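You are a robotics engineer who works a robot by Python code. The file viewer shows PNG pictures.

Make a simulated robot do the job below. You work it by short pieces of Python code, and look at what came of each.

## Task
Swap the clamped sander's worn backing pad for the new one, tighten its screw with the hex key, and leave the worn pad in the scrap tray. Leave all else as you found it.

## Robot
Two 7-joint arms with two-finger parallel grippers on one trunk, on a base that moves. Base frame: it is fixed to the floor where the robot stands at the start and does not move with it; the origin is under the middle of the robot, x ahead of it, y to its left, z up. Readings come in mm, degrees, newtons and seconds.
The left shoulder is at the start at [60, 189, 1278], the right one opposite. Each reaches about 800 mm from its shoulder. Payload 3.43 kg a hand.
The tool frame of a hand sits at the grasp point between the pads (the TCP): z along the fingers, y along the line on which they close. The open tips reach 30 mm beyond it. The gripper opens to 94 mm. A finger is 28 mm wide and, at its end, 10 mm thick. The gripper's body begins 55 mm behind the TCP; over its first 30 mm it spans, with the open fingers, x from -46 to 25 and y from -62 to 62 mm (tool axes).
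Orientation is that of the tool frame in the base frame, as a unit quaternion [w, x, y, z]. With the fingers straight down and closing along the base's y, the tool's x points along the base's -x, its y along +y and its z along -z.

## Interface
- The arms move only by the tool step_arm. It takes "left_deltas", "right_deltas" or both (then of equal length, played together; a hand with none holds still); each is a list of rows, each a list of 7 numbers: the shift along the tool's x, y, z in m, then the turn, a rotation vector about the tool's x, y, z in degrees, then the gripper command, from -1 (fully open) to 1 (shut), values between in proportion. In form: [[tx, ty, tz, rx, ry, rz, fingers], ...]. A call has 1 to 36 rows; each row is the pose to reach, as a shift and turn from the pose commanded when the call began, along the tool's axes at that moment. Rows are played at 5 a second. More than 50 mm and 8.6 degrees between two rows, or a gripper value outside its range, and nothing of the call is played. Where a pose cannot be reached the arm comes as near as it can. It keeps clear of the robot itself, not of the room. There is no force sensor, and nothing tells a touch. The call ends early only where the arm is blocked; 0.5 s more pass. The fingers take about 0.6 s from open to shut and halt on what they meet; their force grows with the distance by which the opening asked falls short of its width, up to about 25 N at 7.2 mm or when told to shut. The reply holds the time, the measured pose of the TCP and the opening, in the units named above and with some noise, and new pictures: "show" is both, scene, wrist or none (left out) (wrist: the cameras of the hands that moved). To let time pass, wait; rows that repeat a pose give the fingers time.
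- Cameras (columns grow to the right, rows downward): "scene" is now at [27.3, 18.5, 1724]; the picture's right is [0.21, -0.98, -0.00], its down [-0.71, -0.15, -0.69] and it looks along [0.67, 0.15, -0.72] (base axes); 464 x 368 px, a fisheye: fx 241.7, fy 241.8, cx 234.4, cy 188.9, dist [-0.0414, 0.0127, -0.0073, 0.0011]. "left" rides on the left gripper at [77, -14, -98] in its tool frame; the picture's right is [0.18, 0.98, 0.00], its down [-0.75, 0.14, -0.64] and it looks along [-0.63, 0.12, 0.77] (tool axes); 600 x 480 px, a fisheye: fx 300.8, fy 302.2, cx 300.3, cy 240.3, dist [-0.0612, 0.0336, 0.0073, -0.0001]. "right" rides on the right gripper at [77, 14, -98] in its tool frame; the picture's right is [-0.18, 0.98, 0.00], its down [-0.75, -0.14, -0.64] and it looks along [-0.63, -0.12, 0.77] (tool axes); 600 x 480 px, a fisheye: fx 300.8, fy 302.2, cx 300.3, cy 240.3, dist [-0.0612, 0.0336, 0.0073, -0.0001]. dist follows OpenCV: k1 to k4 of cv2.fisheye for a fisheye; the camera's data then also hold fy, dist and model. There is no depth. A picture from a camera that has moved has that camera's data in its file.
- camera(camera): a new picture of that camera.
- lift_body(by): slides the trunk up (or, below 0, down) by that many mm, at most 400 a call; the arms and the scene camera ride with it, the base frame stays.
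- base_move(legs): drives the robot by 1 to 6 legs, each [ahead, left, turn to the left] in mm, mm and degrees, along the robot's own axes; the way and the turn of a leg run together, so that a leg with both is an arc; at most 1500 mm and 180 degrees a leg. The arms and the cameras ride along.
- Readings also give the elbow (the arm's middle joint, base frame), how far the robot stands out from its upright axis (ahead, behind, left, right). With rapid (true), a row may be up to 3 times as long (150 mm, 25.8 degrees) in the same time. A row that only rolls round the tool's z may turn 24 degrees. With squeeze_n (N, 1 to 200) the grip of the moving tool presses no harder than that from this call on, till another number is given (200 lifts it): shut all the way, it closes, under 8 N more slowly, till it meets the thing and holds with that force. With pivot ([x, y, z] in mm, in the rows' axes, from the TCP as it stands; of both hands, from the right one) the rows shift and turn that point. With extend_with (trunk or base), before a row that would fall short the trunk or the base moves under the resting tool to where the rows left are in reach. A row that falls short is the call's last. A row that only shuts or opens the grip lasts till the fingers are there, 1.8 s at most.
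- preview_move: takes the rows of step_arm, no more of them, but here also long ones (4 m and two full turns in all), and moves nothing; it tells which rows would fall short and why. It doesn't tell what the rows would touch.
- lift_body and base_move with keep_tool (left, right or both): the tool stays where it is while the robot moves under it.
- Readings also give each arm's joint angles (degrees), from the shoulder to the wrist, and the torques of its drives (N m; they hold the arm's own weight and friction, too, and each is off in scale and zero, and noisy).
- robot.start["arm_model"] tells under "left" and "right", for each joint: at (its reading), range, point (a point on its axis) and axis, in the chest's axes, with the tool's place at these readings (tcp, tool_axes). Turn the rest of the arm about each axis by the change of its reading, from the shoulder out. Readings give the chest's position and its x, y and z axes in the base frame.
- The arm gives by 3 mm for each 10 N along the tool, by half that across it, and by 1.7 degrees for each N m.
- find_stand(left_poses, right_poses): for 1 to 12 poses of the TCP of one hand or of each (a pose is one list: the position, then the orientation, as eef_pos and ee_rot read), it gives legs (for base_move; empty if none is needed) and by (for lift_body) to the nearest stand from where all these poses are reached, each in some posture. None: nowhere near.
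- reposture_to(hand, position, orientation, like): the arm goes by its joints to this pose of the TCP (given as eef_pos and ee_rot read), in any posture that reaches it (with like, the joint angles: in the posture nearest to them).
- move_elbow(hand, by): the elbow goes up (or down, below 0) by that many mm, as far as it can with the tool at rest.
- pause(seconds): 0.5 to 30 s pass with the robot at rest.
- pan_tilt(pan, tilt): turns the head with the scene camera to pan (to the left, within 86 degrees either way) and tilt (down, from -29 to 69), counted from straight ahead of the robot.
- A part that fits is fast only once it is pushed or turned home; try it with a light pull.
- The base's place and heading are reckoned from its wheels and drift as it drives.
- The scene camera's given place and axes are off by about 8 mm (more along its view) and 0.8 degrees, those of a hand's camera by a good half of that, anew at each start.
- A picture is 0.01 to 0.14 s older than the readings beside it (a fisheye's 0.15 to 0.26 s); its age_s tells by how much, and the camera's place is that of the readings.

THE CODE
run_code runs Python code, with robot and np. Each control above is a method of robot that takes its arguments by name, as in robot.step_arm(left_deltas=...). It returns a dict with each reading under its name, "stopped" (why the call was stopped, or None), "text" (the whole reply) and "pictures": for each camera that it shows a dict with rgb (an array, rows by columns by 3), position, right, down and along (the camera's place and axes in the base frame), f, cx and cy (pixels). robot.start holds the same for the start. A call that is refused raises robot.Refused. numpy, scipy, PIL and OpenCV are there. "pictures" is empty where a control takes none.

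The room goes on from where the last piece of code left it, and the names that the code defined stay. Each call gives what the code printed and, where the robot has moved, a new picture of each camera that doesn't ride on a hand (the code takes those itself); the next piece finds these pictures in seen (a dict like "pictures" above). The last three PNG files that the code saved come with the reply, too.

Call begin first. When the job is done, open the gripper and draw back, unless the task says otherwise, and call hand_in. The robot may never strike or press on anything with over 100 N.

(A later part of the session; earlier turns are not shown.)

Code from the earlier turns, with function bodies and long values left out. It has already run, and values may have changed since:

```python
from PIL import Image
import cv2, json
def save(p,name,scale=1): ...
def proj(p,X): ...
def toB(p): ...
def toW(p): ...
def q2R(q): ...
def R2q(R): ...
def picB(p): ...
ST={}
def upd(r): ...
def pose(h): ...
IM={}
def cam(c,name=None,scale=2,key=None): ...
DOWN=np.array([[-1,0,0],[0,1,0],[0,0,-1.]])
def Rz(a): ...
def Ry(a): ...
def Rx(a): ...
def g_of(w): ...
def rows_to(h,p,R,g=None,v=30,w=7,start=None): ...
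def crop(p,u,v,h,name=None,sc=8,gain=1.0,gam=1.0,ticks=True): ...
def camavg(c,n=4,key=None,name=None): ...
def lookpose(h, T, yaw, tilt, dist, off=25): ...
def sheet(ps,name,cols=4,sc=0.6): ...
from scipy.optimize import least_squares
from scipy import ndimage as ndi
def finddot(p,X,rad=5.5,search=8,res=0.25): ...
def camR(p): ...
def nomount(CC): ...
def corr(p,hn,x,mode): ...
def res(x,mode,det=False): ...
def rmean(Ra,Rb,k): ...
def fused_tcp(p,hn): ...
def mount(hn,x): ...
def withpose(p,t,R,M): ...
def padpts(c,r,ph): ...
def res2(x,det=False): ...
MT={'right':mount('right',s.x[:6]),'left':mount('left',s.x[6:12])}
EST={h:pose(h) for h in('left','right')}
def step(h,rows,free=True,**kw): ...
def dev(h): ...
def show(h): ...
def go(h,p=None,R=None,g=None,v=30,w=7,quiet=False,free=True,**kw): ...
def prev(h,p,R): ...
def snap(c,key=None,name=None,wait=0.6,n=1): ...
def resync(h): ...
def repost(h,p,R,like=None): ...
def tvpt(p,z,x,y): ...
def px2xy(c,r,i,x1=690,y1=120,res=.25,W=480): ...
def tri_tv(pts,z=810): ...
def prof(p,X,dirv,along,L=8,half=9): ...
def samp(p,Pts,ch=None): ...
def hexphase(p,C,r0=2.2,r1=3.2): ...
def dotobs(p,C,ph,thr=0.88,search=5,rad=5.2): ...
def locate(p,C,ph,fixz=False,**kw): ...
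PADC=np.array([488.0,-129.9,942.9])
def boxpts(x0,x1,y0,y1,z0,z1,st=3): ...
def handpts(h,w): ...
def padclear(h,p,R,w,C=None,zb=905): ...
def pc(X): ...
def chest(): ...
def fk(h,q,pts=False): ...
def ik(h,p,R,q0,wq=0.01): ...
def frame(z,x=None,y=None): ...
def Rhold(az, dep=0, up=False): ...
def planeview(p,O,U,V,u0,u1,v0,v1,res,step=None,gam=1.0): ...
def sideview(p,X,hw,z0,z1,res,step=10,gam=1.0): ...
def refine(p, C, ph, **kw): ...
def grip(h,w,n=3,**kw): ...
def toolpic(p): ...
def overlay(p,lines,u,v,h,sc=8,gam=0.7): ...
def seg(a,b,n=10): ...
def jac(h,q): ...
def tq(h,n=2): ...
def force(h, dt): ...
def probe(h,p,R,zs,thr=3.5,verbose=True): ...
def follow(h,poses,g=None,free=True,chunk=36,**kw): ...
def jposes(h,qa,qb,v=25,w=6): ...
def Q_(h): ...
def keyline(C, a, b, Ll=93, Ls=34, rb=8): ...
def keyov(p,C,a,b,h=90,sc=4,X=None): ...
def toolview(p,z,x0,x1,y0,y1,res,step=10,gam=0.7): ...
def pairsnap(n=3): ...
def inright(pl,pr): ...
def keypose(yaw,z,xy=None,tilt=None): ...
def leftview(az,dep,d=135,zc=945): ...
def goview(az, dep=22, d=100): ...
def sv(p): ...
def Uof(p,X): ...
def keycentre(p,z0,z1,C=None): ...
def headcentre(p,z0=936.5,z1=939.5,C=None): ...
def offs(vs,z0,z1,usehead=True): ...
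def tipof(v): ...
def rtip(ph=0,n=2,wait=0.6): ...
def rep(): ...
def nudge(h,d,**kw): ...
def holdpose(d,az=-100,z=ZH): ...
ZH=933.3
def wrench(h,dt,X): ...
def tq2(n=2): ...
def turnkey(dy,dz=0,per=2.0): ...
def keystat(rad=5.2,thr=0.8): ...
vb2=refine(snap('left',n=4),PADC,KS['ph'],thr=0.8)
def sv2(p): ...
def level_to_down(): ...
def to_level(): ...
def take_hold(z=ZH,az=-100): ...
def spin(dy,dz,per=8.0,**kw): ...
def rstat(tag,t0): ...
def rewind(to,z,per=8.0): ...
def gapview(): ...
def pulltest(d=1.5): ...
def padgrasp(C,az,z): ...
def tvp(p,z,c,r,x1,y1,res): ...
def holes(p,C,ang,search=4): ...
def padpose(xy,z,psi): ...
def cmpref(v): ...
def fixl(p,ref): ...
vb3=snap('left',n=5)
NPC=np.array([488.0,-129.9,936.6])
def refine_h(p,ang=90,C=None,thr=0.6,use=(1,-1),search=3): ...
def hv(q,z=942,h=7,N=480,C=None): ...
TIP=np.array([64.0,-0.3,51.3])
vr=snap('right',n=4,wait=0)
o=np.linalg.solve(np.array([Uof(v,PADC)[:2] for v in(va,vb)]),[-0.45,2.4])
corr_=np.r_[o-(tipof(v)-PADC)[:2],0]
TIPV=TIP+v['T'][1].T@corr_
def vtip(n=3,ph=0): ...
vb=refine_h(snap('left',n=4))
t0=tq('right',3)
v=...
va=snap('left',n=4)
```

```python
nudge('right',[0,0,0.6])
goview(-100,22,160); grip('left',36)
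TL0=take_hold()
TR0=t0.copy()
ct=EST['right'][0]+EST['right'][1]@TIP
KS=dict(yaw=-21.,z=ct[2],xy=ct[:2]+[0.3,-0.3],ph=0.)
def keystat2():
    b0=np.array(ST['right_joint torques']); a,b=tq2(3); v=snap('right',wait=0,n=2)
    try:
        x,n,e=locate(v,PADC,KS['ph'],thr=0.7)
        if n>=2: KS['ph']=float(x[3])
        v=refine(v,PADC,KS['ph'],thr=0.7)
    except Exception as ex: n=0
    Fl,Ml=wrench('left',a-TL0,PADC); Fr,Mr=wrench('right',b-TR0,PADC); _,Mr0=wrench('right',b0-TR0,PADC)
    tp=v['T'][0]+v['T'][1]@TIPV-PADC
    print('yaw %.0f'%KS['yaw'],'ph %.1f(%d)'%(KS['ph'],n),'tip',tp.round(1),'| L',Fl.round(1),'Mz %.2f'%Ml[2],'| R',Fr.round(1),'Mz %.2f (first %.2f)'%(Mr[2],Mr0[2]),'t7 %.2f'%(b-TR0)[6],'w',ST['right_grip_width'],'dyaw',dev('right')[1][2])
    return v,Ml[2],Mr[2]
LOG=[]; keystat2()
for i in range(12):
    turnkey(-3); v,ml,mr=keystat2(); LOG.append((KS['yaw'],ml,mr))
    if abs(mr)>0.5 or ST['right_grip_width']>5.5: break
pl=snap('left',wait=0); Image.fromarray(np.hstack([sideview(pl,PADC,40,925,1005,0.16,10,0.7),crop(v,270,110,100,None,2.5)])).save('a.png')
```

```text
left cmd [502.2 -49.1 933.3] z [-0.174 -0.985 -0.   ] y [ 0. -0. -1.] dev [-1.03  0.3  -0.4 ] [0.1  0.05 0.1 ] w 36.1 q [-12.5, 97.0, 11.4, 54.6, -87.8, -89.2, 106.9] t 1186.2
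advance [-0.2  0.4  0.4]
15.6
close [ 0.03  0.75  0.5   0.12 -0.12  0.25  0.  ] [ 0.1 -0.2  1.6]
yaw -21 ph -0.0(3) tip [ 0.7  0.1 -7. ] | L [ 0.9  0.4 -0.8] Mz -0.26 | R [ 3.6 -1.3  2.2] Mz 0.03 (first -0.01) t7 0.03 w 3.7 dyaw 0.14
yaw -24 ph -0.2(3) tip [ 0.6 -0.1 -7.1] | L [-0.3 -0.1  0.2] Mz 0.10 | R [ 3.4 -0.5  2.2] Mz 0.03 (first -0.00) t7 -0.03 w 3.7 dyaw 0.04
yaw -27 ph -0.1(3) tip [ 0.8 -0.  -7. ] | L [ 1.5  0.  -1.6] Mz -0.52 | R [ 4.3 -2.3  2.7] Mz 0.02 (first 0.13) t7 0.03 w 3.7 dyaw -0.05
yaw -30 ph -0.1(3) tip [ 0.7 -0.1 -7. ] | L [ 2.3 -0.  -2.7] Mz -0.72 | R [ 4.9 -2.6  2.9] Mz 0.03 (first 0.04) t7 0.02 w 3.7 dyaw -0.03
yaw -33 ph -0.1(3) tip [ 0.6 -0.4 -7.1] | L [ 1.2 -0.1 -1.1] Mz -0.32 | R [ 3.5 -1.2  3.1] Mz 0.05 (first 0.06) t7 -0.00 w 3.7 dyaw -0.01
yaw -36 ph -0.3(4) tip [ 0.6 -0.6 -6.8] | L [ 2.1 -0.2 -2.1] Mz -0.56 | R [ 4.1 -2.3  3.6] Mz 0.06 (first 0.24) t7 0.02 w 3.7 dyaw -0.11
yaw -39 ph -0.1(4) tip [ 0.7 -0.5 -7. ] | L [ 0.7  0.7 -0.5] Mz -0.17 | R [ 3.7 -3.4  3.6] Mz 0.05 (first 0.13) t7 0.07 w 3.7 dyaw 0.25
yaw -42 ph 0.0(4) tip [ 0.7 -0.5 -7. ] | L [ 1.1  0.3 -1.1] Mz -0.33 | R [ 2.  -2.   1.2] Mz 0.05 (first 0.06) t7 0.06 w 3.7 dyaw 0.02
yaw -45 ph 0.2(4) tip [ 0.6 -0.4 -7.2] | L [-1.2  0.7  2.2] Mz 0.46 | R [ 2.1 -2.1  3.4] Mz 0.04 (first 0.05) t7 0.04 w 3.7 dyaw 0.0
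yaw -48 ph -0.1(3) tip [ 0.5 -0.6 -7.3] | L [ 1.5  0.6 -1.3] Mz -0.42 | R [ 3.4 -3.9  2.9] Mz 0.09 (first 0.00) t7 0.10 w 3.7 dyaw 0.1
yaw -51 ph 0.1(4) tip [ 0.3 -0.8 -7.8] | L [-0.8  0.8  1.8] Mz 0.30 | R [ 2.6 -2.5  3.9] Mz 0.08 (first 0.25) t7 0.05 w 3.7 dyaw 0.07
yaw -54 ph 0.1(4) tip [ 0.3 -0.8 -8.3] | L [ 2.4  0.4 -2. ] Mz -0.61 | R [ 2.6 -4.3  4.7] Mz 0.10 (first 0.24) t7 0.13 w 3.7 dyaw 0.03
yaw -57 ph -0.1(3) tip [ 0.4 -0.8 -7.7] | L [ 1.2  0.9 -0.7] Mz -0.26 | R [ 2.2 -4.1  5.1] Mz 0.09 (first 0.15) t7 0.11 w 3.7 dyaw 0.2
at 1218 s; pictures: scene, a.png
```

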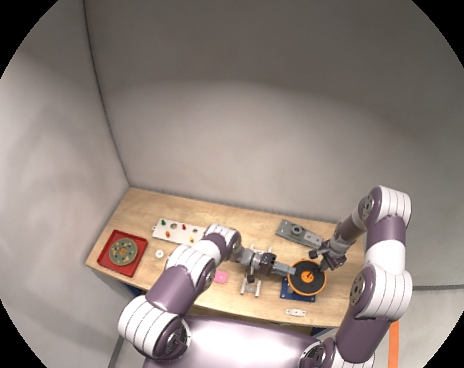

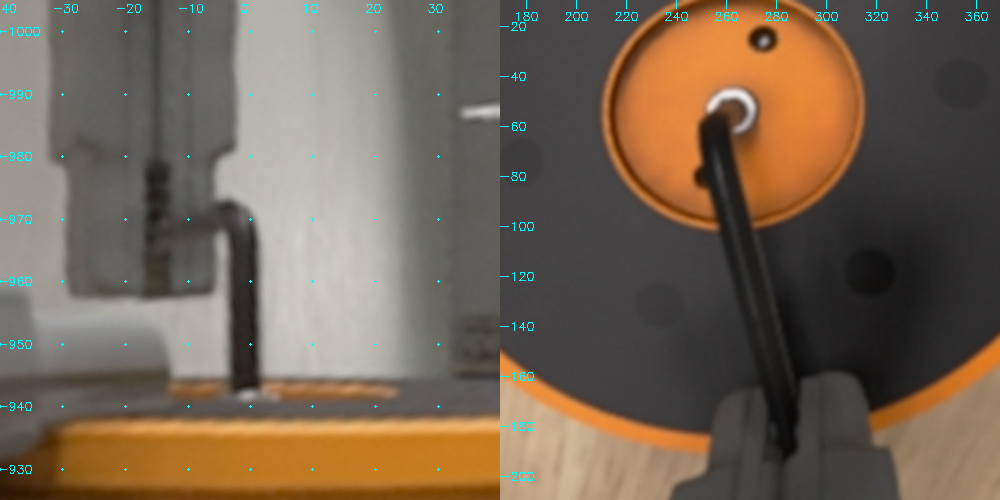

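```python
KS['xy']=KS['xy']+[0.3,-0.4]
for i in range(10):
    turnkey(-5); v,ml,mr=keystat2(); LOG.append((KS['yaw'],ml,mr))
    if abs(mr)>0.6 or ST['right_grip_width']>5.5: break
pl=snap('left',wait=0); Image.fromarray(np.hstack([sideview(pl,PADC,40,925,1005,0.16,10,0.7),crop(v,270,110,100,None,2.5)])).save('a.png')
```

```text
yaw -62 ph -0.1(3) tip [ 0.4 -0.9 -7.8] | L [ 2.6  0.4 -2.6] Mz -0.72 | R [ 2.1 -2.6  2. ] Mz 0.15 (first 0.02) t7 0.11 w 3.7 dyaw 0.34
yaw -67 ph 0.0(4) tip [ 0.3 -1.  -8. ] | L [ 1.  -0.3 -0.3] Mz -0.11 | R [ 1.9 -2.3  4.7] Mz 0.15 (first 0.39) t7 0.09 w 3.7 dyaw 0.26
yaw -72 ph -0.1(3) tip [-0.2 -1.1 -7.9] | L [ 3.   0.2 -2.8] Mz -0.79 | R [ 2.6 -2.5  5. ] Mz 0.17 (first 0.30) t7 0.06 w 3.7 dyaw -0.1
yaw -77 ph -0.0(4) tip [-0.3 -0.6 -8.2] | L [ 4.1 -0.4 -4.1] Mz -1.10 | R [ 2.6 -2.3  5.3] Mz 0.25 (first 0.41) t7 0.12 w 3.8 dyaw 0.03
yaw -82 ph 0.1(2) tip [ 0.5 -0.6 -6.4] | L [-2.   0.5  2.6] Mz 0.73 | R [ 2.4 -1.   5.3] Mz 0.22 (first 0.44) t7 0.07 w 3.8 dyaw -0.05
yaw -87 ph 0.1(2) tip [ 0.7 -0.6 -6.4] | L [ 2.6 -0.2 -2.5] Mz -0.59 | R [ 2.5 -3.   5.8] Mz 0.21 (first 0.24) t7 0.06 w 3.8 dyaw 0.39
yaw -92 ph -0.4(2) tip [ 0.3 -0.7 -6.6] | L [ 3.4 -0.1 -3.2] Mz -0.89 | R [ 2.3 -2.   6.8] Mz 0.22 (first 0.26) t7 0.06 w 3.8 dyaw -0.05
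yaw -97 ph -1.3(2) tip [-0.2 -1.4 -7. ] | L [-0.3  0.9  1.3] Mz 0.24 | R [ 2.8 -2.4  6.9] Mz 0.27 (first 0.22) t7 0.07 w 3.8 dyaw 0.15
yaw -102 ph -0.8(2) tip [-0.1 -1.  -6.9] | L [ 4.1 -1.5 -4.7] Mz -1.08 | R [ 3.6 -0.2  7. ] Mz 0.34 (first 0.16) t7 0.11 w 3.8 dyaw 0.15
yaw -107 ph -0.1(2) tip [ 0.1 -0.6 -7.4] | L [ 1.8 -0.6 -1.6] Mz -0.43 | R [ 3.  -1.   7.6] Mz 0.33 (first 0.24) t7 0.13 w 3.8 dyaw 0.41
at 1243 s; pictures: scene, a.png
```

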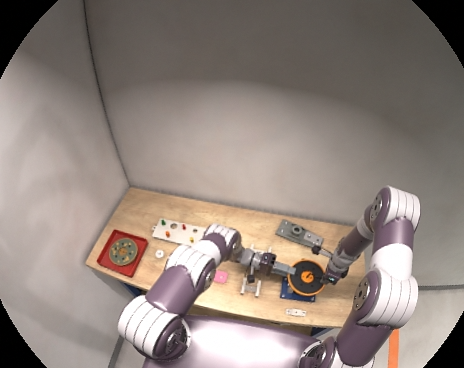

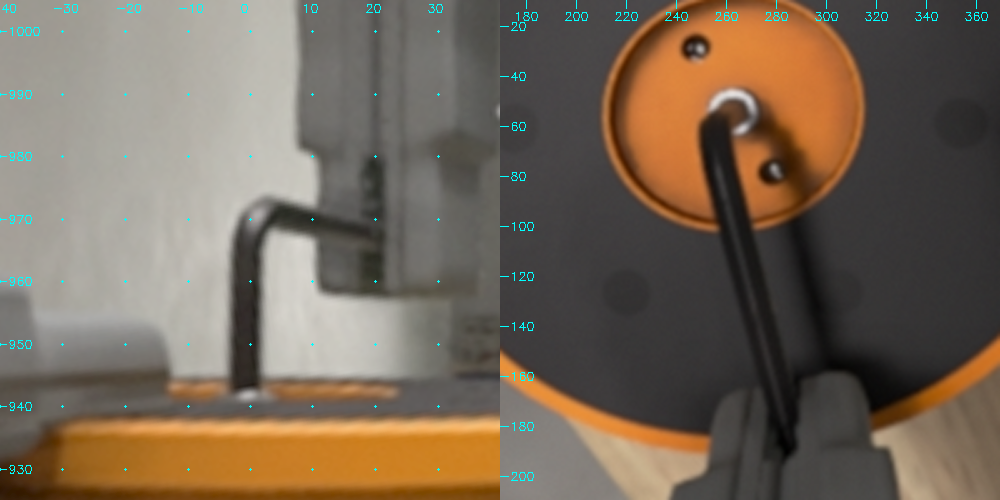

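```python
KS['ph']=0.
for i in range(10):
    turnkey(-5); v,ml,mr=keystat2(); LOG.append((KS['yaw'],ml,mr)); KS['ph']=float(np.clip(KS['ph'],-30,30))
    if abs(mr)>1.1 or ST['right_grip_width']>5.5: break
pl=snap('left',wait=0); Image.fromarray(np.hstack([sideview(pl,PADC,40,925,1005,0.16,10,0.7),crop(v,270,110,100,None,2.5)])).save('a.png'); show('right')
```

```text
yaw -112 ph -0.2(2) tip [-0.3 -0.5 -7.8] | L [-0.7  0.3  0.9] Mz 0.37 | R [ 4.1 -0.5  7.9] Mz 0.36 (first 0.39) t7 0.10 w 3.9 dyaw 0.29
yaw -117 ph -0.1(3) tip [-0.1 -0.5 -7.2] | L [-0.1  0.6  1. ] Mz 0.15 | R [ 4.7 -3.4  8.6] Mz 0.46 (first 0.46) t7 0.09 w 3.8 dyaw 0.1
yaw -122 ph 0.1(4) tip [ 0.  -0.4 -7.3] | L [ 1.1 -0.4 -1. ] Mz -0.32 | R [ 6.  -1.   7.6] Mz 0.45 (first 0.70) t7 0.10 w 3.8 dyaw -0.01
yaw -127 ph 0.1(3) tip [ 0.  -0.4 -7.6] | L [ 1.5 -0.2 -1. ] Mz -0.26 | R [ 5.3 -2.5  8.8] Mz 0.46 (first 0.40) t7 0.09 w 3.7 dyaw 0.2
yaw -132 ph 0.2(3) tip [ 0.1 -0.3 -7.8] | L [ 2.  -0.9 -2. ] Mz -0.60 | R [ 7.6 -0.   7.8] Mz 0.54 (first 0.55) t7 0.17 w 3.8 dyaw 0.15
yaw -137 ph 0.2(1) tip [ 0.2 -0.3 -6.9] | L [ 1.4 -0.  -1.4] Mz -0.31 | R [ 7.2 -2.   8.9] Mz 0.48 (first 0.63) t7 0.07 w 3.9 dyaw 0.09
yaw -142 ph 0.2(1) tip [ 0.5 -0.5 -6.6] | L [ 1.7 -0.2 -1.5] Mz -0.40 | R [ 7.  -2.7  9.4] Mz 0.55 (first 0.57) t7 0.13 w 4.0 dyaw 0.54
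yaw -147 ph 0.2(1) tip [ 0.4 -0.5 -6.4] | L [ 1.3  0.  -0.7] Mz -0.26 | R [ 7.3 -2.8  9.8] Mz 0.52 (first 0.52) t7 0.11 w 3.9 dyaw 0.29
yaw -152 ph 0.2(1) tip [ 0.4 -0.3 -6.5] | L [0.6 0.6 0.2] Mz -0.05 | R [ 7.5 -3.2  9.5] Mz 0.55 (first 0.66) t7 0.14 w 4.3 dyaw 0.01
yaw -157 ph 0.2(1) tip [ 0.3 -0.3 -6.6] | L [ 1.8 -0.1 -1.4] Mz -0.50 | R [ 9.  -2.6  7.5] Mz 0.52 (first 0.77) t7 0.13 w 3.9 dyaw -0.02
right cmd [ 428.6 -155.   987. ] z [-0. -0. -1.] y [ 0.391 -0.921 -0.   ] dev [ 0.49 -0.32  0.8 ] [ 0.33 -0.24 -0.02] w 3.9 q [3.6, 31.2, 31.9, 113.6, 5.8, 3.0, 147.7] t 1267.2
at 1267 s; pictures: scene, a.png
```

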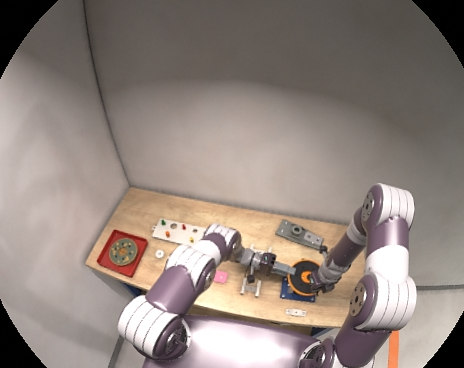

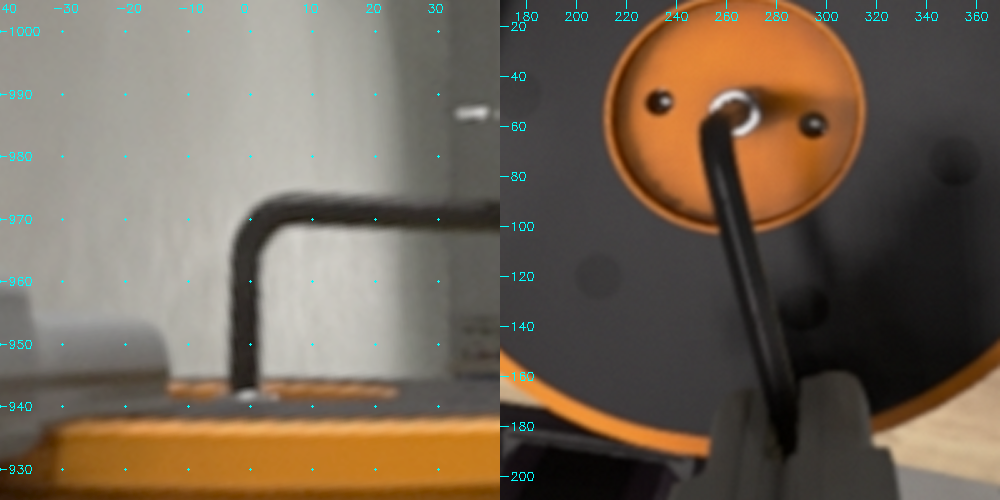

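```python
for i in range(3):
    turnkey(3); v,ml,mr=keystat2()
yaw_out=KS['yaw']
for i in range(3):
    go('right',*keypose(KS['yaw'],KS['z']+3*(i+1),KS['xy']),v=1.5,free=False,quiet=True); e,v=vtip(2); print(e.round(1),v['fit'][0],ST['right_grip_width'])
go('right',*keypose(KS['yaw'],960,KS['xy']),v=5,free=False)
pr=snap('right',n=2); pl=snap('left',n=2,wait=0)
Image.fromarray(np.hstack([sideview(pl,PADC,40,925,1005,0.16,10,0.7),toolview(pr,17.6,0,80,-30,30,0.16)])).save('a.png')
```

```text
yaw -154 ph 0.2(1) tip [ 0.1  0.3 -7.1] | L [ 2.2 -1.2 -1.8] Mz -0.55 | R [6.3 0.8 7.3] Mz 0.17 (first 0.08) t7 0.03 w 3.9 dyaw -0.1
yaw -151 ph 0.2(1) tip [ 0.1  0.1 -6.3] | L [ 3.2 -0.9 -2.9] Mz -0.90 | R [ 6.3 -0.   7.7] Mz 0.22 (first 0.18) t7 -0.00 w 3.9 dyaw -0.23
yaw -148 ph 0.2(1) tip [-0.1  0.1 -6.8] | L [ 2.8 -0.4 -2.7] Mz -0.62 | R [ 4.9 -0.1  8.7] Mz 0.15 (first 0.12) t7 -0.04 w 3.9 dyaw -0.36
[-0.4 -0.1 -4.7] 1 3.9
[-1.2 -0.3 -2. ] 1 3.9
[-1.2 -0.2  2.5] 1 3.9
right cmd [ 433.2 -163.8 1011.3] z [-0. -0. -1.] y [ 0.53  -0.848 -0.   ] dev [0.74 1.05 1.6 ] [0.46 0.02 0.06] w 3.9 q [5.2, 27.8, 29.9, 114.7, 2.9, 7.6, 140.1] t 1279.3
at 1280 s; pictures: scene, a.png
```

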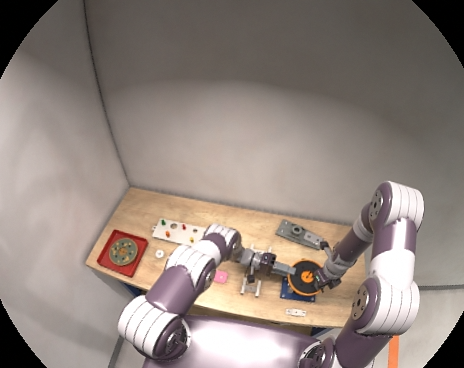

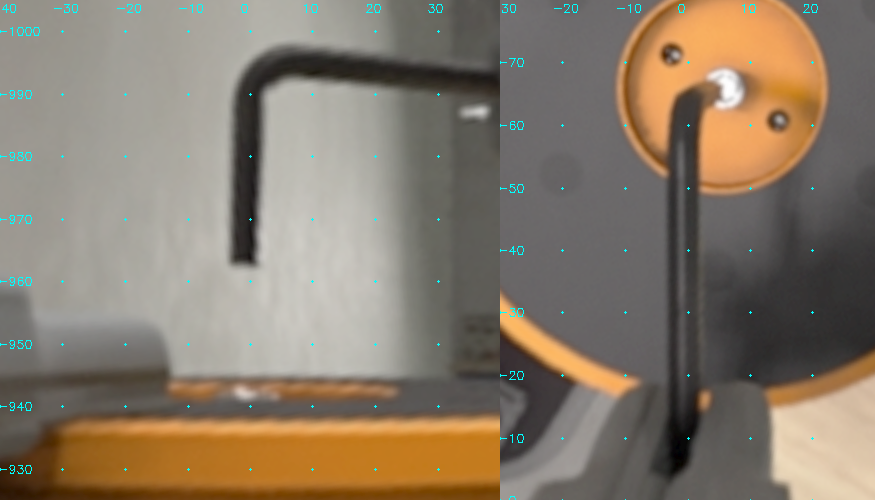

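```python
def ringfit(p,C,r0=24.7):
    a=np.radians(np.arange(0,360,4.)); rr=np.arange(r0-4,r0+4,0.05); D=np.stack([np.cos(a),np.sin(a),0*a],-1)
    Pts=np.array(C)+rr[None,:,None]*D[:,None,:]; uv=proj(p,Pts).astype(np.float32)
    im=p['rgb'].astype(np.float32); g=cv2.remap(im[...,0]-im[...,2],uv[...,0],uv[...,1],cv2.INTER_CUBIC)
    d=np.gradient(ndi.gaussian_filter1d(g,3,axis=1),axis=1); pts=[]
    for i in range(len(a)):
        if uv[i,:,1].min()<3 or g[i,-1]>25 or g[i].max()<45: continue
        k=np.where(g[i]>0.5*g[i,max(0,np.where(g[i]>35)[0][-1]-25):].max())[0][-1]; pts.append(Pts[i,k,:2])
    pts=np.array(pts); s=least_squares(lambda x:np.linalg.norm(pts-x[:2],axis=1)-x[2],[C[0],C[1],r0],loss='cauchy',f_scale=0.15)
    return s.x,len(pts)
def tip_ring(v):
    x,n=ringfit(v,PADC); 
    # rescale for height: the ring has radius RR
    c=v['position']; k=RR/x[2]; X=c+(np.array([x[0],x[1],PADC[2]])-c)*k
    return v['T'][0]+v['T'][1]@TIPR-X,n,x[2]
vv=refine(vr,PADC,0,thr=0.7); x,n=ringfit(vv,PADC); print(x,n); RR=x[2]
TIPR=TIPV+vv['T'][1].T@np.r_[x[:2]-PADC[:2],0]; print(TIPR,tip_ring(vr))
KS['yaw']=31.; KS['xy']=np.array([487.3,-129.5])
follow('right',[keypose(y,960,KS['xy']) for y in np.arange(-142,31.1,173/29)]); 
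go('right',*keypose(31,950,KS['xy']),v=4,free=False,quiet=True); go('right',*keypose(31,946,KS['xy']),v=1,free=False)
for i in range(5):
    v=snap('right',n=3); e,n,r=tip_ring(v); print(e.round(2),n,round(r,2))
    if np.hypot(*e[:2])<0.4: break
    nudge('right',[-0.75*e[0],-0.75*e[1],0])
pl=snap('left',n=3,wait=0)
Image.fromarray(np.hstack([sideview(pl,PADC,25,925,975,0.1,5,0.7),crop(v,262,52,25,None,10)])).save('a.png')
```

```text
[ 487.87725553 -129.76027779   24.21493098] 71
[63.60024717 -0.19724581 51.30088114] (array([ 0.9036452 , -2.95960682,  2.92679452]), 72, np.float64(24.258728181293456))
right cmd [542.  -96.3 997.3] z [-0. -0. -1.] y [-0.515  0.857  0.   ] dev [-0.68  1.42 -0.  ] [ 0.23 -0.22  0.03] w 3.9 q [-5.8, 42.2, 23.0, 91.5, 0.3, 23.0, -25.3] t 1288.8
[-0.09  1.31  1.63] 77 24.37
[0.02 0.38 1.66] 77 24.4
at 1291 s; pictures: scene, a.png
```

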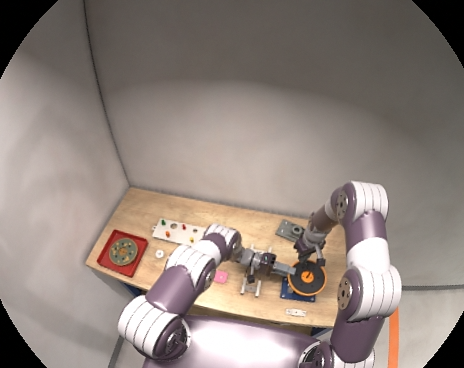

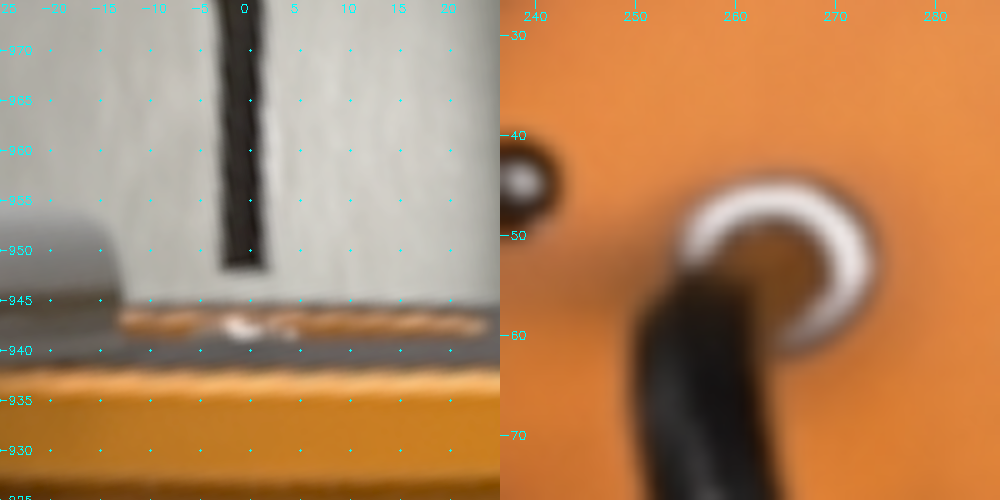

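```python
def insert(n=16):
    t0=tq('right',3)
    for i in range(n):
        nudge('right',[0,0,-0.8]); v=snap('right',n=2); e,_,_=tip_ring(v); F=force('right',tq('right',2)-t0)
        print(i,'cmd',(EST['right'][0]+EST['right'][1]@TIP-PADC).round(2),'vis',e.round(2),F.round(1))
        if F[2]>4.0: break
        if e[2]>-0.5 and np.hypot(*e[:2])>0.55: nudge('right',[-0.7*e[0],-0.7*e[1],0])
    return t0,v
t0,v=insert()
pl=snap('left',n=3,wait=0)
Image.fromarray(np.hstack([sideview(pl,PADC,40,925,1005,0.16,10,0.7),crop(v,262,52,25,None,10)])).save('a.png')
```

```text
0 cmd [-0.63 -0.58  2.3 ] vis [0.02 0.38 1.68] [-0.   0.3 -0. ]
1 cmd [-0.63 -0.58  1.5 ] vis [-0.1   0.11  0.59] [ 0.3  0.1 -0.3]
2 cmd [-0.63 -0.58  0.7 ] vis [-0.24  0.48 -0.39] [ 0.4  0.  -0.6]
3 cmd [-0.63 -0.58 -0.1 ] vis [ 0.77  0.06 -1.27] [ 0.1  0.3 -0.3]
4 cmd [-0.63 -0.58 -0.9 ] vis [ 0.64  0.43 -1.35] [ 0.1  0.3 -0.2]
5 cmd [-0.63 -0.58 -1.7 ] vis [ 0.55 -0.03 -2.87] [ 0.2  0.1 -0.4]
6 cmd [-0.63 -0.58 -2.5 ] vis [ 0.55 -0.02 -2.86] [ 0.   0.1 -0. ]
7 cmd [-0.63 -0.58 -3.3 ] vis [ 0.4   0.34 -3.84] [ 0.2  0.  -0.4]
8 cmd [-0.63 -0.58 -4.1 ] vis [ 0.44 -0.11 -4.92] [ 0.3 -0.3 -0.2]
9 cmd [-0.63 -0.58 -4.9 ] vis [ 0.37 -0.03 -5.8 ] [ 0.8 -0.4 -0.3]
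10 cmd [-0.63 -0.58 -5.7 ] vis [ 0.29  0.07 -6.7 ] [ 0.8 -0.5 -0.2]
11 cmd [-0.63 -0.58 -6.5 ] vis [ 0.26  0.13 -6.75] [ 0.7 -0.9 -0.2]
12 cmd [-0.63 -0.58 -7.3 ] vis [ 0.2   0.21 -7.17] [ 1.  -0.2  1.2]
13 cmd [-0.63 -0.58 -8.1 ] vis [ 0.17  0.18 -7.31] [ 1.3 -0.3  1.5]
14 cmd [-0.63 -0.58 -8.9 ] vis [ 0.34 -0.03 -7.37] [1.2 1.1 3.9]
15 cmd [-0.63 -0.58 -9.7 ] vis [ 0.23  0.38 -7.62] [0.8 0.6 3.7]
at 1316 s; pictures: scene, a.png
```

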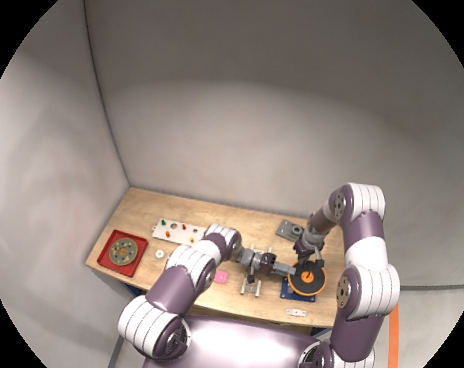

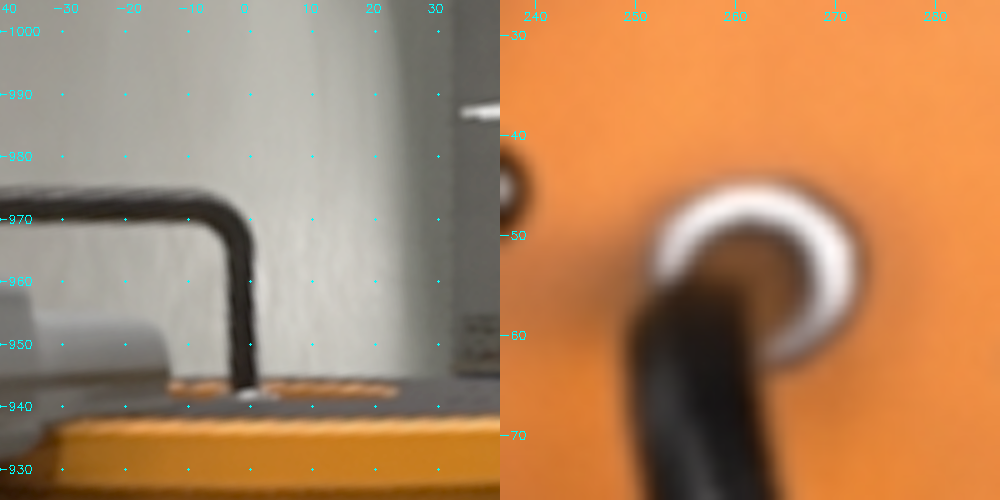

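```python
nudge('right',[0,0,1.4]); TR0=t0.copy()
ct=EST['right'][0]+EST['right'][1]@TIP; KS.update(z=ct[2],xy=ct[:2]+[0.2,-0.2])
def ks3(tag=''):
    a,b=tq2(3); v=snap('right',wait=0,n=1); Fr,Mr=wrench('right',b-TR0,PADC); e,n,_=tip_ring(v)
    hs=[Y for s,uv,sc,Y in holes(v,NPC,90+KS.get('pa',0),3) if s!=0]; d=hs[0]-hs[1]; pa=np.degrees(np.arctan2(d[1],d[0]))-90
    print(tag,'yaw %.0f'%KS['yaw'],'pad %.0f'%pa,'tip',e.round(1),'F',Fr.round(1),'Mz %.2f'%Mr[2],'t7 %.2f t1 %.2f'%((b-TR0)[6],(b-TR0)[0]),'w',ST['right_grip_width'],'dyaw',dev('right')[1][2])
    return v,Mr[2]
v,m=ks3()
for i in range(10):
    turnkey(-6 if i>1 else -4); v,m=ks3()
    if abs(m)>1.2 or ST['right_grip_width']>5.5: break
turnkey(7); v,m0=ks3('unloaded')
pl=snap('left',wait=0); Image.fromarray(np.hstack([sideview(pl,PADC,40,925,1005,0.16,10,0.7),crop(v,270,110,100,None,2.5)])).save('a.png')
```

```text
yaw 31 pad 0 tip [ 0.4  0.2 -7.7] F [1.5 1.4 2.6] Mz 0.00 t7 -0.02 t1 0.47 w 3.9 dyaw -0.12
 yaw 27 pad -0 tip [ 0.5  0.3 -7.8] F [2.7 0.7 1.9] Mz -0.03 t7 0.00 t1 0.20 w 3.9 dyaw -0.02
 yaw 23 pad 0 tip [ 0.3  0.7 -7.8] F [2.  1.  2.5] Mz 0.17 t7 0.17 t1 0.49 w 3.9 dyaw 0.14
 yaw 17 pad 0 tip [ 0.4  0.7 -7.7] F [0.8 1.6 2.7] Mz 0.23 t7 0.15 t1 0.78 w 3.9 dyaw -0.02
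 yaw 11 pad -0 tip [ 0.6  0.3 -7.7] F [0.  2.1 3.7] Mz 0.25 t7 0.12 t1 0.99 w 3.8 dyaw 0.06
 yaw 5 pad 0 tip [ 0.6  0.3 -7.7] F [0.1 2.9 2.8] Mz 0.29 t7 0.11 t1 1.32 w 3.9 dyaw 0.04
 yaw -1 pad 0 tip [ 0.5  0.6 -7.5] F [-0.9  1.9  4.3] Mz 0.26 t7 0.15 t1 0.92 w 4.0 dyaw 0.09
 yaw -7 pad 0 tip [ 0.6  0.3 -7.4] F [-0.1  2.5  3.4] Mz 0.28 t7 0.13 t1 1.14 w 4.1 dyaw 0.0
 yaw -13 pad 0 tip [ 0.6  0.4 -7.4] F [-0.2  1.5  3.4] Mz 0.26 t7 0.17 t1 0.79 w 3.8 dyaw 0.09
 yaw -19 pad 0 tip [ 0.7  0.3 -7.4] F [-0.5  2.5  5.5] Mz 0.28 t7 0.14 t1 1.15 w 3.8 dyaw 0.09
 yaw -25 pad -0 tip [ 0.5 -0.1 -7.3] F [1.7 3.1 3.3] Mz 0.25 t7 0.03 t1 1.32 w 4.0 dyaw 0.01
unloaded yaw -18 pad -0 tip [ 0.2 -0.7 -7.6] F [1.6 0.4 3.2] Mz 0.02 t7 -0.04 t1 0.16 w 4.0 dyaw -0.1
at 1344 s; pictures: scene, a.png
```

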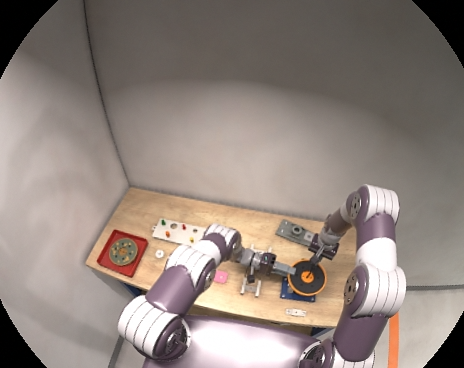

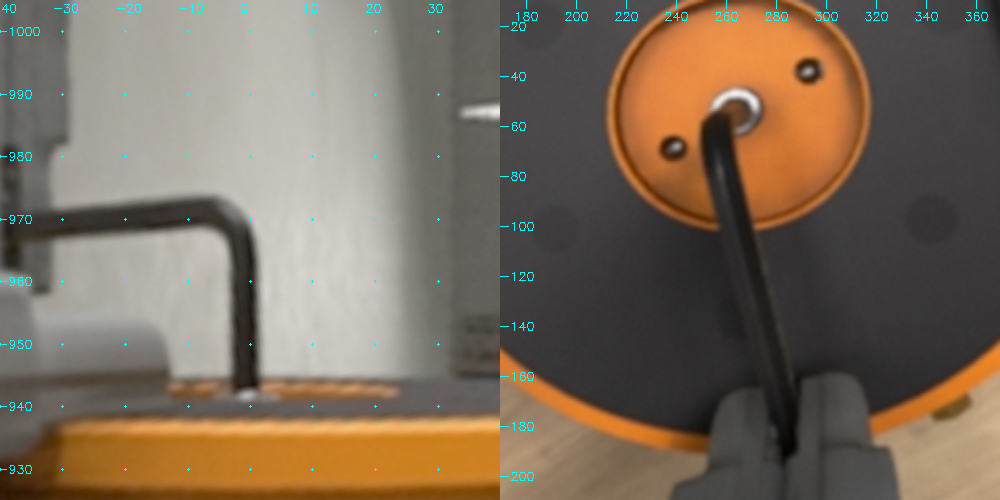

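```python
HEX=KS['yaw']
for i in range(3):
    go('right',*keypose(KS['yaw'],KS['z']+3.5*(i+1),KS['xy']),v=1.5,free=False,quiet=True)
go('right',*keypose(KS['yaw'],985,KS['xy']),v=8,quiet=True)
IM['hold_after2']=snap('left',n=6)
go('right',[500,-230,1050],Rz(-60)@DOWN,quiet=True)
grip('left',36); go('left',*holdpose(150,z=ZH),v=12,free=False,quiet=True)
go('left',*leftview(-100,22,170),quiet=True); grip('left',0)
goview(-48,28); vb4=snap('left',n=6)
qs=[refine_h(p) for p in(vb2,vb3,vb4)]; print([q['fit'] for q in qs])
Image.fromarray(np.vstack([sv2(q) for q in qs])).save('a.png')
```

```text
[(2, array([ 0.07,  0.06, -0.13,  0.01,  0.  ,  0.  ])), (2, array([ 0.16, -0.56,  0.81, -0.03, -0.02, -0.01])), (2, array([ 0.56,  0.  ,  1.04, -0.04, -0.03,  0.02]))]
at 1360 s; pictures: scene, a.png
```

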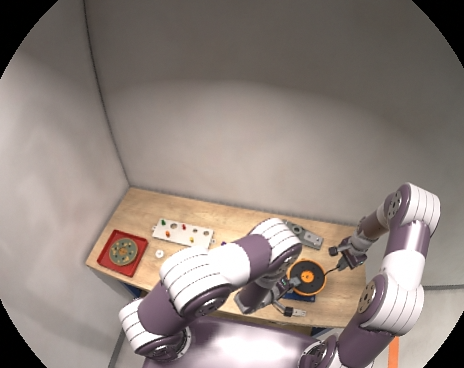

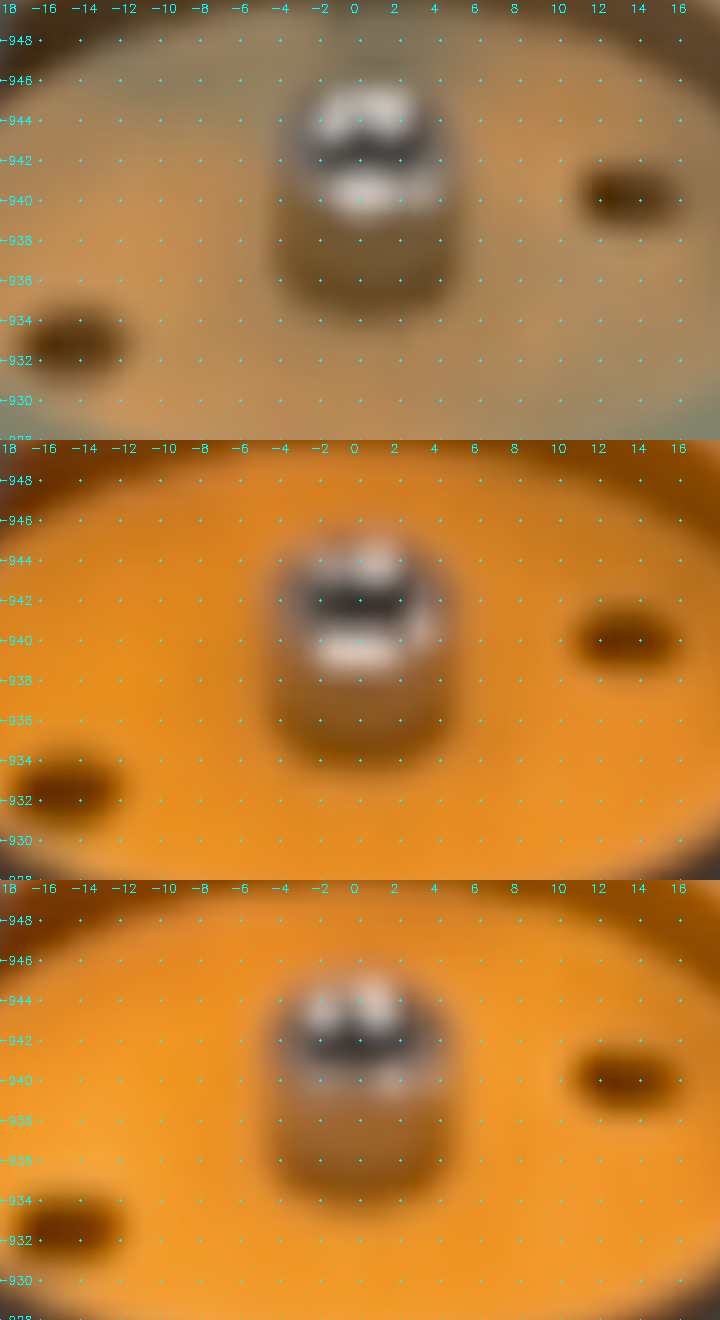

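```python
AZ=-46.
RTL=Rz(AZ)@Ry(-27)@DOWN
def closeL(cx,cz,cy=-17): 
    c=PADC+Rz(AZ)@np.array([cx,cy,cz]); return c-RTL@MT['left'][0]
for cx,cz in((-34,85),(-29,70),(-27,62),(-24,54)):
    t=closeL(cx,cz); q=withpose(vb4,t,RTL,MT['left']); print(t.round(),round(padclear('left',t,RTL,94,zb=926),1),proj(q,PADC).round(),ik('left',t,RTL,np.array([-46,45,45,85,0,-10,0.])))
go('right',[470,-300,1060],Rz(-60)@DOWN,quiet=True)
```

```text
[ 543. -187.  977.] 16.9 [365.  19.] (array([-46.5,  60.1,  23.4,  57.4,  -0.6,  12. ,   0.9]), 0.0)
[ 547. -191.  962.] 14.8 [375.  26.] (array([-46.5,  63.9,  22.1,  54.7,  -0.6,  12.3,   0.9]), 0.0)
[ 548. -192.  954.] 13.2 [382.  33.] (array([-46.5,  65.8,  21.4,  53.3,  -0.6,  12.4,   0.9]), 0.0)
[ 550. -195.  946.] 12.3 [392.  38.] (array([-46.5,  68.1,  20.4,  51.7,  -0.6,  12.8,   0.9]), 0.0)
at 1361 s; pictures: scene
```

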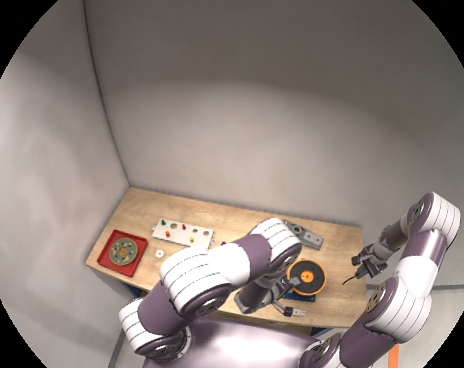

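```python
AZ=-46.3; RTL=Rz(AZ)@Ry(-27)@DOWN
def closeview_left():
    go('left',[425,-64,1050],Rhold(AZ,35),quiet=True)
    go('left',[450,-90,1050],Rz(AZ)@Ry(-50)@DOWN,quiet=True); grip('left',94)
    r=go('left',closeL(-34,135),RTL)
    out=[]
    if r['bad']: return out
    for cx,cz in((-34,85),(-29,70),(-27,62),(-25,56)):
        go('left',closeL(cx,cz),RTL,v=8,quiet=True); out.append(snap('left',n=8))
    go('left',closeL(-34,135),RTL,v=12)
    return out
CL1=closeview_left(); sheet([hv(q) for q in CL1],'a.png',2,1.0)
```

```text
left cmd [ 542.7 -187.6 1027.1] z [ 0.314 -0.328 -0.891] y [0.723 0.691 0.001] dev [-1.94  0.42  0.45] [ 0.26 -0.14 -0.04] w 93.9 q [-46.7, 58.7, 8.6, 73.1, -1.8, 12.4, 1.9] t 1367.7
left cmd [ 542.9 -187.6 1026.9] z [ 0.313 -0.328 -0.891] y [ 0.723  0.691 -0.   ] dev [-0.54  0.26 -0.69] [-0.02  0.22  0.07] w 93.9 q [-46.5, 58.6, 9.3, 72.2, 0.5, 13.0, -0.4] t 1375.9
at 1376 s; pictures: scene, a.png
```

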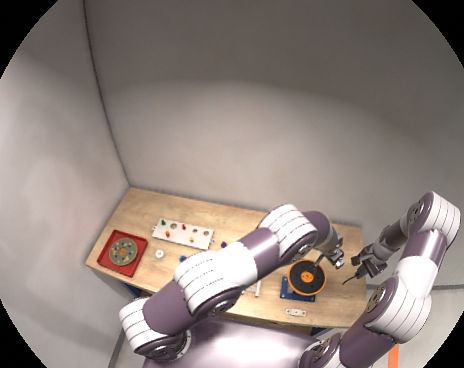

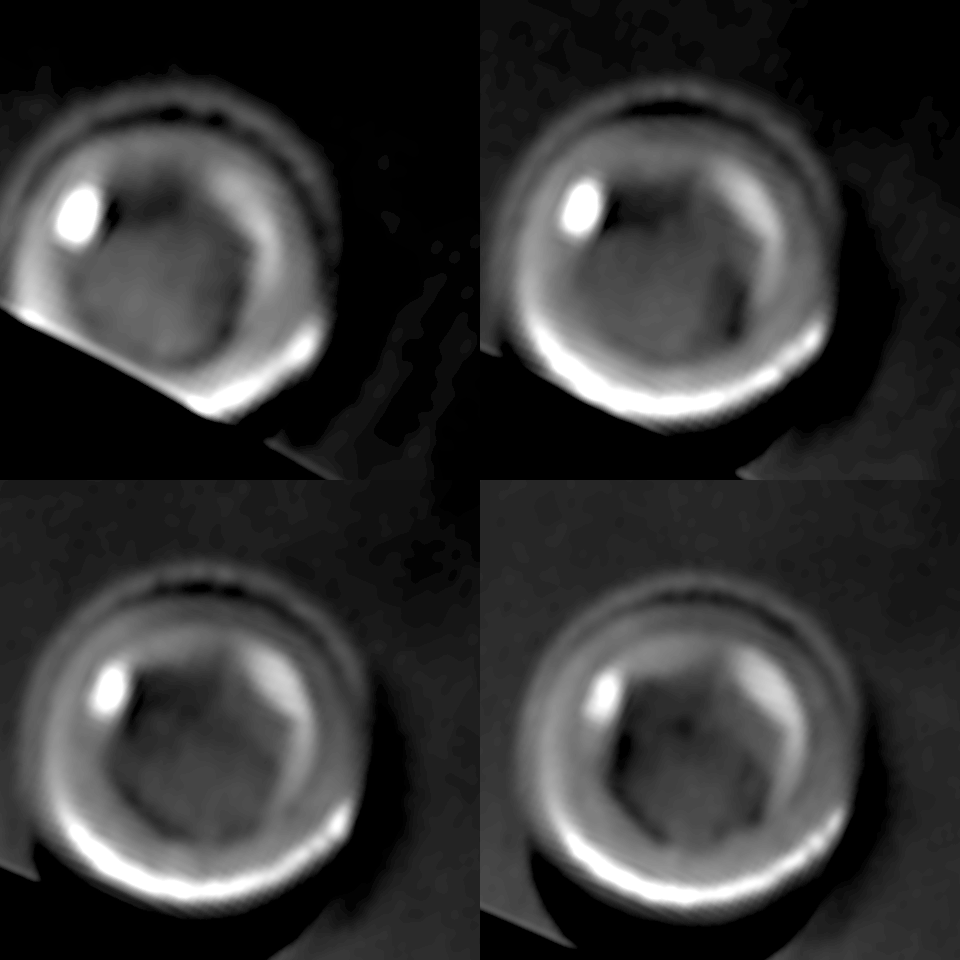

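```python
go('left',[470,-110,1060],RTL,quiet=True)
go('left',[425,-64,1050],Rz(AZ)@Ry(-55)@DOWN)
if abs(Q_('left')[4])<40:
    grip('left',0); go('left',[425,-64,1040],Rhold(AZ,32),quiet=True); goview(-48,28,150); goview(-100,24,150); show('left')
GD=[]
def glog(n=3):
    t=tq('right',n+1); GD.append((Q_('right'),t))
go('right',*keypose(-60,975,KS['xy']),quiet=True)
for z,ys in((962,np.arange(-135,46,15)),(975,np.arange(40,-141,-15))):
    for y in ys:
        y0=np.degrees(np.arctan2(-EST['right'][1][1,0],-EST['right'][1][0,0])); n=int(max(1,np.ceil(abs(y-y0)/5)))
        go('right',*keypose(y0,z,KS['xy']),quiet=True,free=False) if y==ys[0] else None
        follow('right',[keypose(a,z,KS['xy']) for a in np.linspace(y0,y,n+1)[1:]],free=False); glog()
def gfeat(q):
    a=np.radians([q[1],q[1]+q[2],q[1]+q[2]+q[3]]); return np.r_[1,np.sin(a),np.cos(a)]
for q,t in GD[::3]: print(q,t.round(2))
```

```text
left cmd [ 425.1  -63.9 1050.1] z [ 0.566 -0.592 -0.574] y [ 0.723  0.691 -0.   ] dev [0.94 0.46 0.87] [0.05 0.24 0.12] w 93.9 q [-46.5, 30.6, 40.0, 114.9, 0.0, -60.4, 0.3] t 1379.0
left cmd [ 511.9    4.8 1006.2] z [-0.159 -0.899 -0.407] y [ 0.07   0.401 -0.913] dev [ 0.8  -1.92  1.13] [ 0.23  0.31 -0.2 ] w 0.0 q [-7.4, 62.2, 21.9, 79.0, -100.5, -67.8, 108.7] t 1388.1
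[  7.2  26.1  33.2 110.3   0.   10.4 128. ] [  0.33 -10.25  -7.49  -1.38  -0.05   0.01  -0.04]
[  9.3  32.   29.2 101.2  -0.3  17.6  81.2] [  0.26 -11.7   -8.2   -1.99  -0.08   0.01  -0.03]
[ 5.7 37.5 25.8 92.7  0.5 23.8 39.1] [  0.32 -12.79  -8.78  -2.47  -0.08   0.02  -0.03]
[-0.9 39.9 24.4 88.7  0.4 27.   0.7] [  0.22 -13.42  -8.93  -2.68  -0.08   0.03  -0.04]
[ -7.6  37.2  26.4  91.9   0.1  24.4 -37.2] [  0.31 -12.56  -8.83  -2.51  -0.08   0.05  -0.04]
[-2.5 37.6 24.6 89.4  0.  28.2 -7.2] [  0.31 -13.06  -9.17  -2.91  -0.07   0.06  -0.04]
[ 4.3 36.1 25.8 91.2  0.4 27.  30.7] [  0.25 -12.7   -9.06  -2.81  -0.1    0.06  -0.03]
[ 9.  30.3 29.7 99.   0.7 21.1 70.5] [  0.3  -11.63  -8.44  -2.26  -0.06   0.04  -0.05]
[  8.1  23.9  34.1 108.    0.   14.3 116.9] [  0.19 -10.16  -7.84  -1.73  -0.11  -0.    -0.04]
at 1460 s; pictures: scene
```

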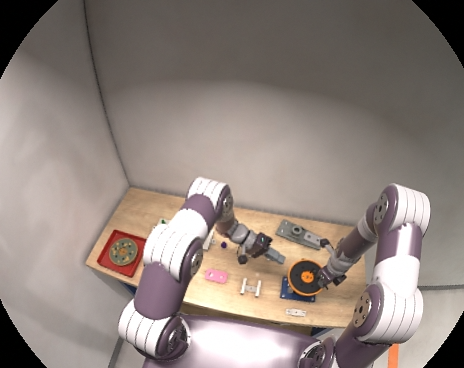

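```python
Xf=np.array([gfeat(q)[1:] for q,t in GD]); Yf=np.array([t for q,t in GD]); xm=Xf.mean(0); ym=Yf.mean(0)
Wg=np.linalg.solve((Xf-xm).T@(Xf-xm)+3e-4*np.eye(6),(Xf-xm).T@(Yf-ym)); Wg[:,[0,4,5,6]]=0
def grav(q): return ym+(gfeat(q)[1:]-xm)@Wg
print((Yf-np.array([grav(q) for q,t in GD])).std(0).round(3))
def wr(n=3,first=False):
    a=[np.array(ST['right_joint torques'])]
    for i in range(n): upd(robot.pause(seconds=0.5)); a.append(np.array(ST['right_joint torques']))
    g=grav(Q_('right')); F,M=wrench('right',np.mean(a[1:],0)-g,PADC); _,M0=wrench('right',a[0]-g,PADC)
    return F,M[2],M0[2],(np.mean(a[1:],0)-g)
def approach_key(yaw):
    KS['yaw']=float(yaw); KS['xy']=np.array([487.5,-129.8])
    y0=np.degrees(np.arctan2(-EST['right'][1][1,0],-EST['right'][1][0,0])); n=int(max(1,np.ceil(abs(yaw-y0)/6)))
    go('right',*keypose(y0,962,KS['xy']),quiet=True,v=6)
    follow('right',[keypose(a,962,KS['xy']) for a in np.linspace(y0,yaw,n+1)[1:]])
    go('right',*keypose(yaw,950,KS['xy']),v=4,free=False,quiet=True); go('right',*keypose(yaw,946,KS['xy']),v=1,free=False,quiet=True)
    for i in range(5):
        v=snap('right',n=3); e,n,r=tip_ring(v); print(e.round(2),n,round(r,2))
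        if np.hypot(*(e[:2]-[0.2,0.1]))<0.4: break
        nudge('right',[-0.75*(e[0]-0.2),-0.75*(e[1]-0.1),0])
def insert(n=16):
    for i in range(n):
        nudge('right',[0,0,-0.8]); v=snap('right',n=2); e,_,_=tip_ring(v); F,m,_,_=wr(2)
        if i==0: F0=F[2]
        print(i,'cmd',(EST['right'][0]+EST['right'][1]@TIP-PADC).round(2),'vis',e.round(2),F.round(1),round(m,2))
        if F[2]-F0>(3.5 if e[2]>-6.5 else 1.5): break
        if e[2]>-0.5 and np.hypot(*e[:2])>0.6: nudge('right',[-0.7*e[0],-0.7*e[1],0])
    ct=EST['right'][0]+EST['right'][1]@TIP; KS.update(z=ct[2],xy=ct[:2]); return e
goview(-100,24,100)
approach_key(-135); e=insert()
va=snap('left',n=4); Image.fromarray(sv(va)).save('a.png')
```

```text
[0.096 0.092 0.055 0.047 0.018 0.021 0.011]
[-1.07 -0.82  2.6 ] 73 24.23
[-0.28 -0.42  2.6 ] 75 24.22
[0.45 0.23 2.64] 79 24.26
0 cmd [0.81 1.18 2.3 ] vis [0.31 0.43 1.71] [-0.2  0.  -0.1] -0.0
1 cmd [0.81 1.18 1.5 ] vis [0.18 0.61 0.81] [-0.4 -0.1 -0. ] -0.02
2 cmd [0.68 0.75 0.7 ] vis [0.17 0.61 0.81] [-0.2 -0.  -0.4] -0.01
3 cmd [ 0.56  0.33 -0.1 ] vis [ 0.14 -0.44 -0.58] [-0.5  0.   0.1] -0.01
4 cmd [ 0.56  0.33 -0.9 ] vis [ 0.15 -0.44 -0.58] [-0.4 -0.2 -0.3] -0.01
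5 cmd [ 0.56  0.33 -1.7 ] vis [-0.02 -0.26 -1.51] [-0.6  0.2 -0.1] -0.04
6 cmd [ 0.56  0.33 -2.5 ] vis [-0.02 -1.02 -2.53] [-0.3 -0.2 -0.2] 0.0
7 cmd [ 0.56  0.33 -3.3 ] vis [-0.14 -0.84 -3.47] [-0.7  0.2 -0.3] -0.03
8 cmd [ 0.56  0.33 -4.1 ] vis [-0.36 -0.61 -4.44] [-0.2 -0.4 -0.4] 0.02
9 cmd [ 0.56  0.33 -4.9 ] vis [ 0.28 -0.55 -4.97] [-1.8 -1.3  1.5] -0.04
10 cmd [ 0.56  0.33 -5.7 ] vis [ 0.16 -0.64 -6.12] [-0.2 -0.7 -0.4] -0.01
11 cmd [ 0.56  0.33 -6.5 ] vis [ 0.17 -0.59 -6.05] [-0.4 -0.7 -0.2] -0.02
12 cmd [ 0.56  0.33 -7.3 ] vis [ 0.15 -0.56 -6.96] [-0.2 -0.3  0.2] -0.04
13 cmd [ 0.56  0.33 -8.1 ] vis [ 0.06 -0.51 -7.41] [-0.9 -1.4  1.7] -0.01
at 1497 s; pictures: scene, a.png
```

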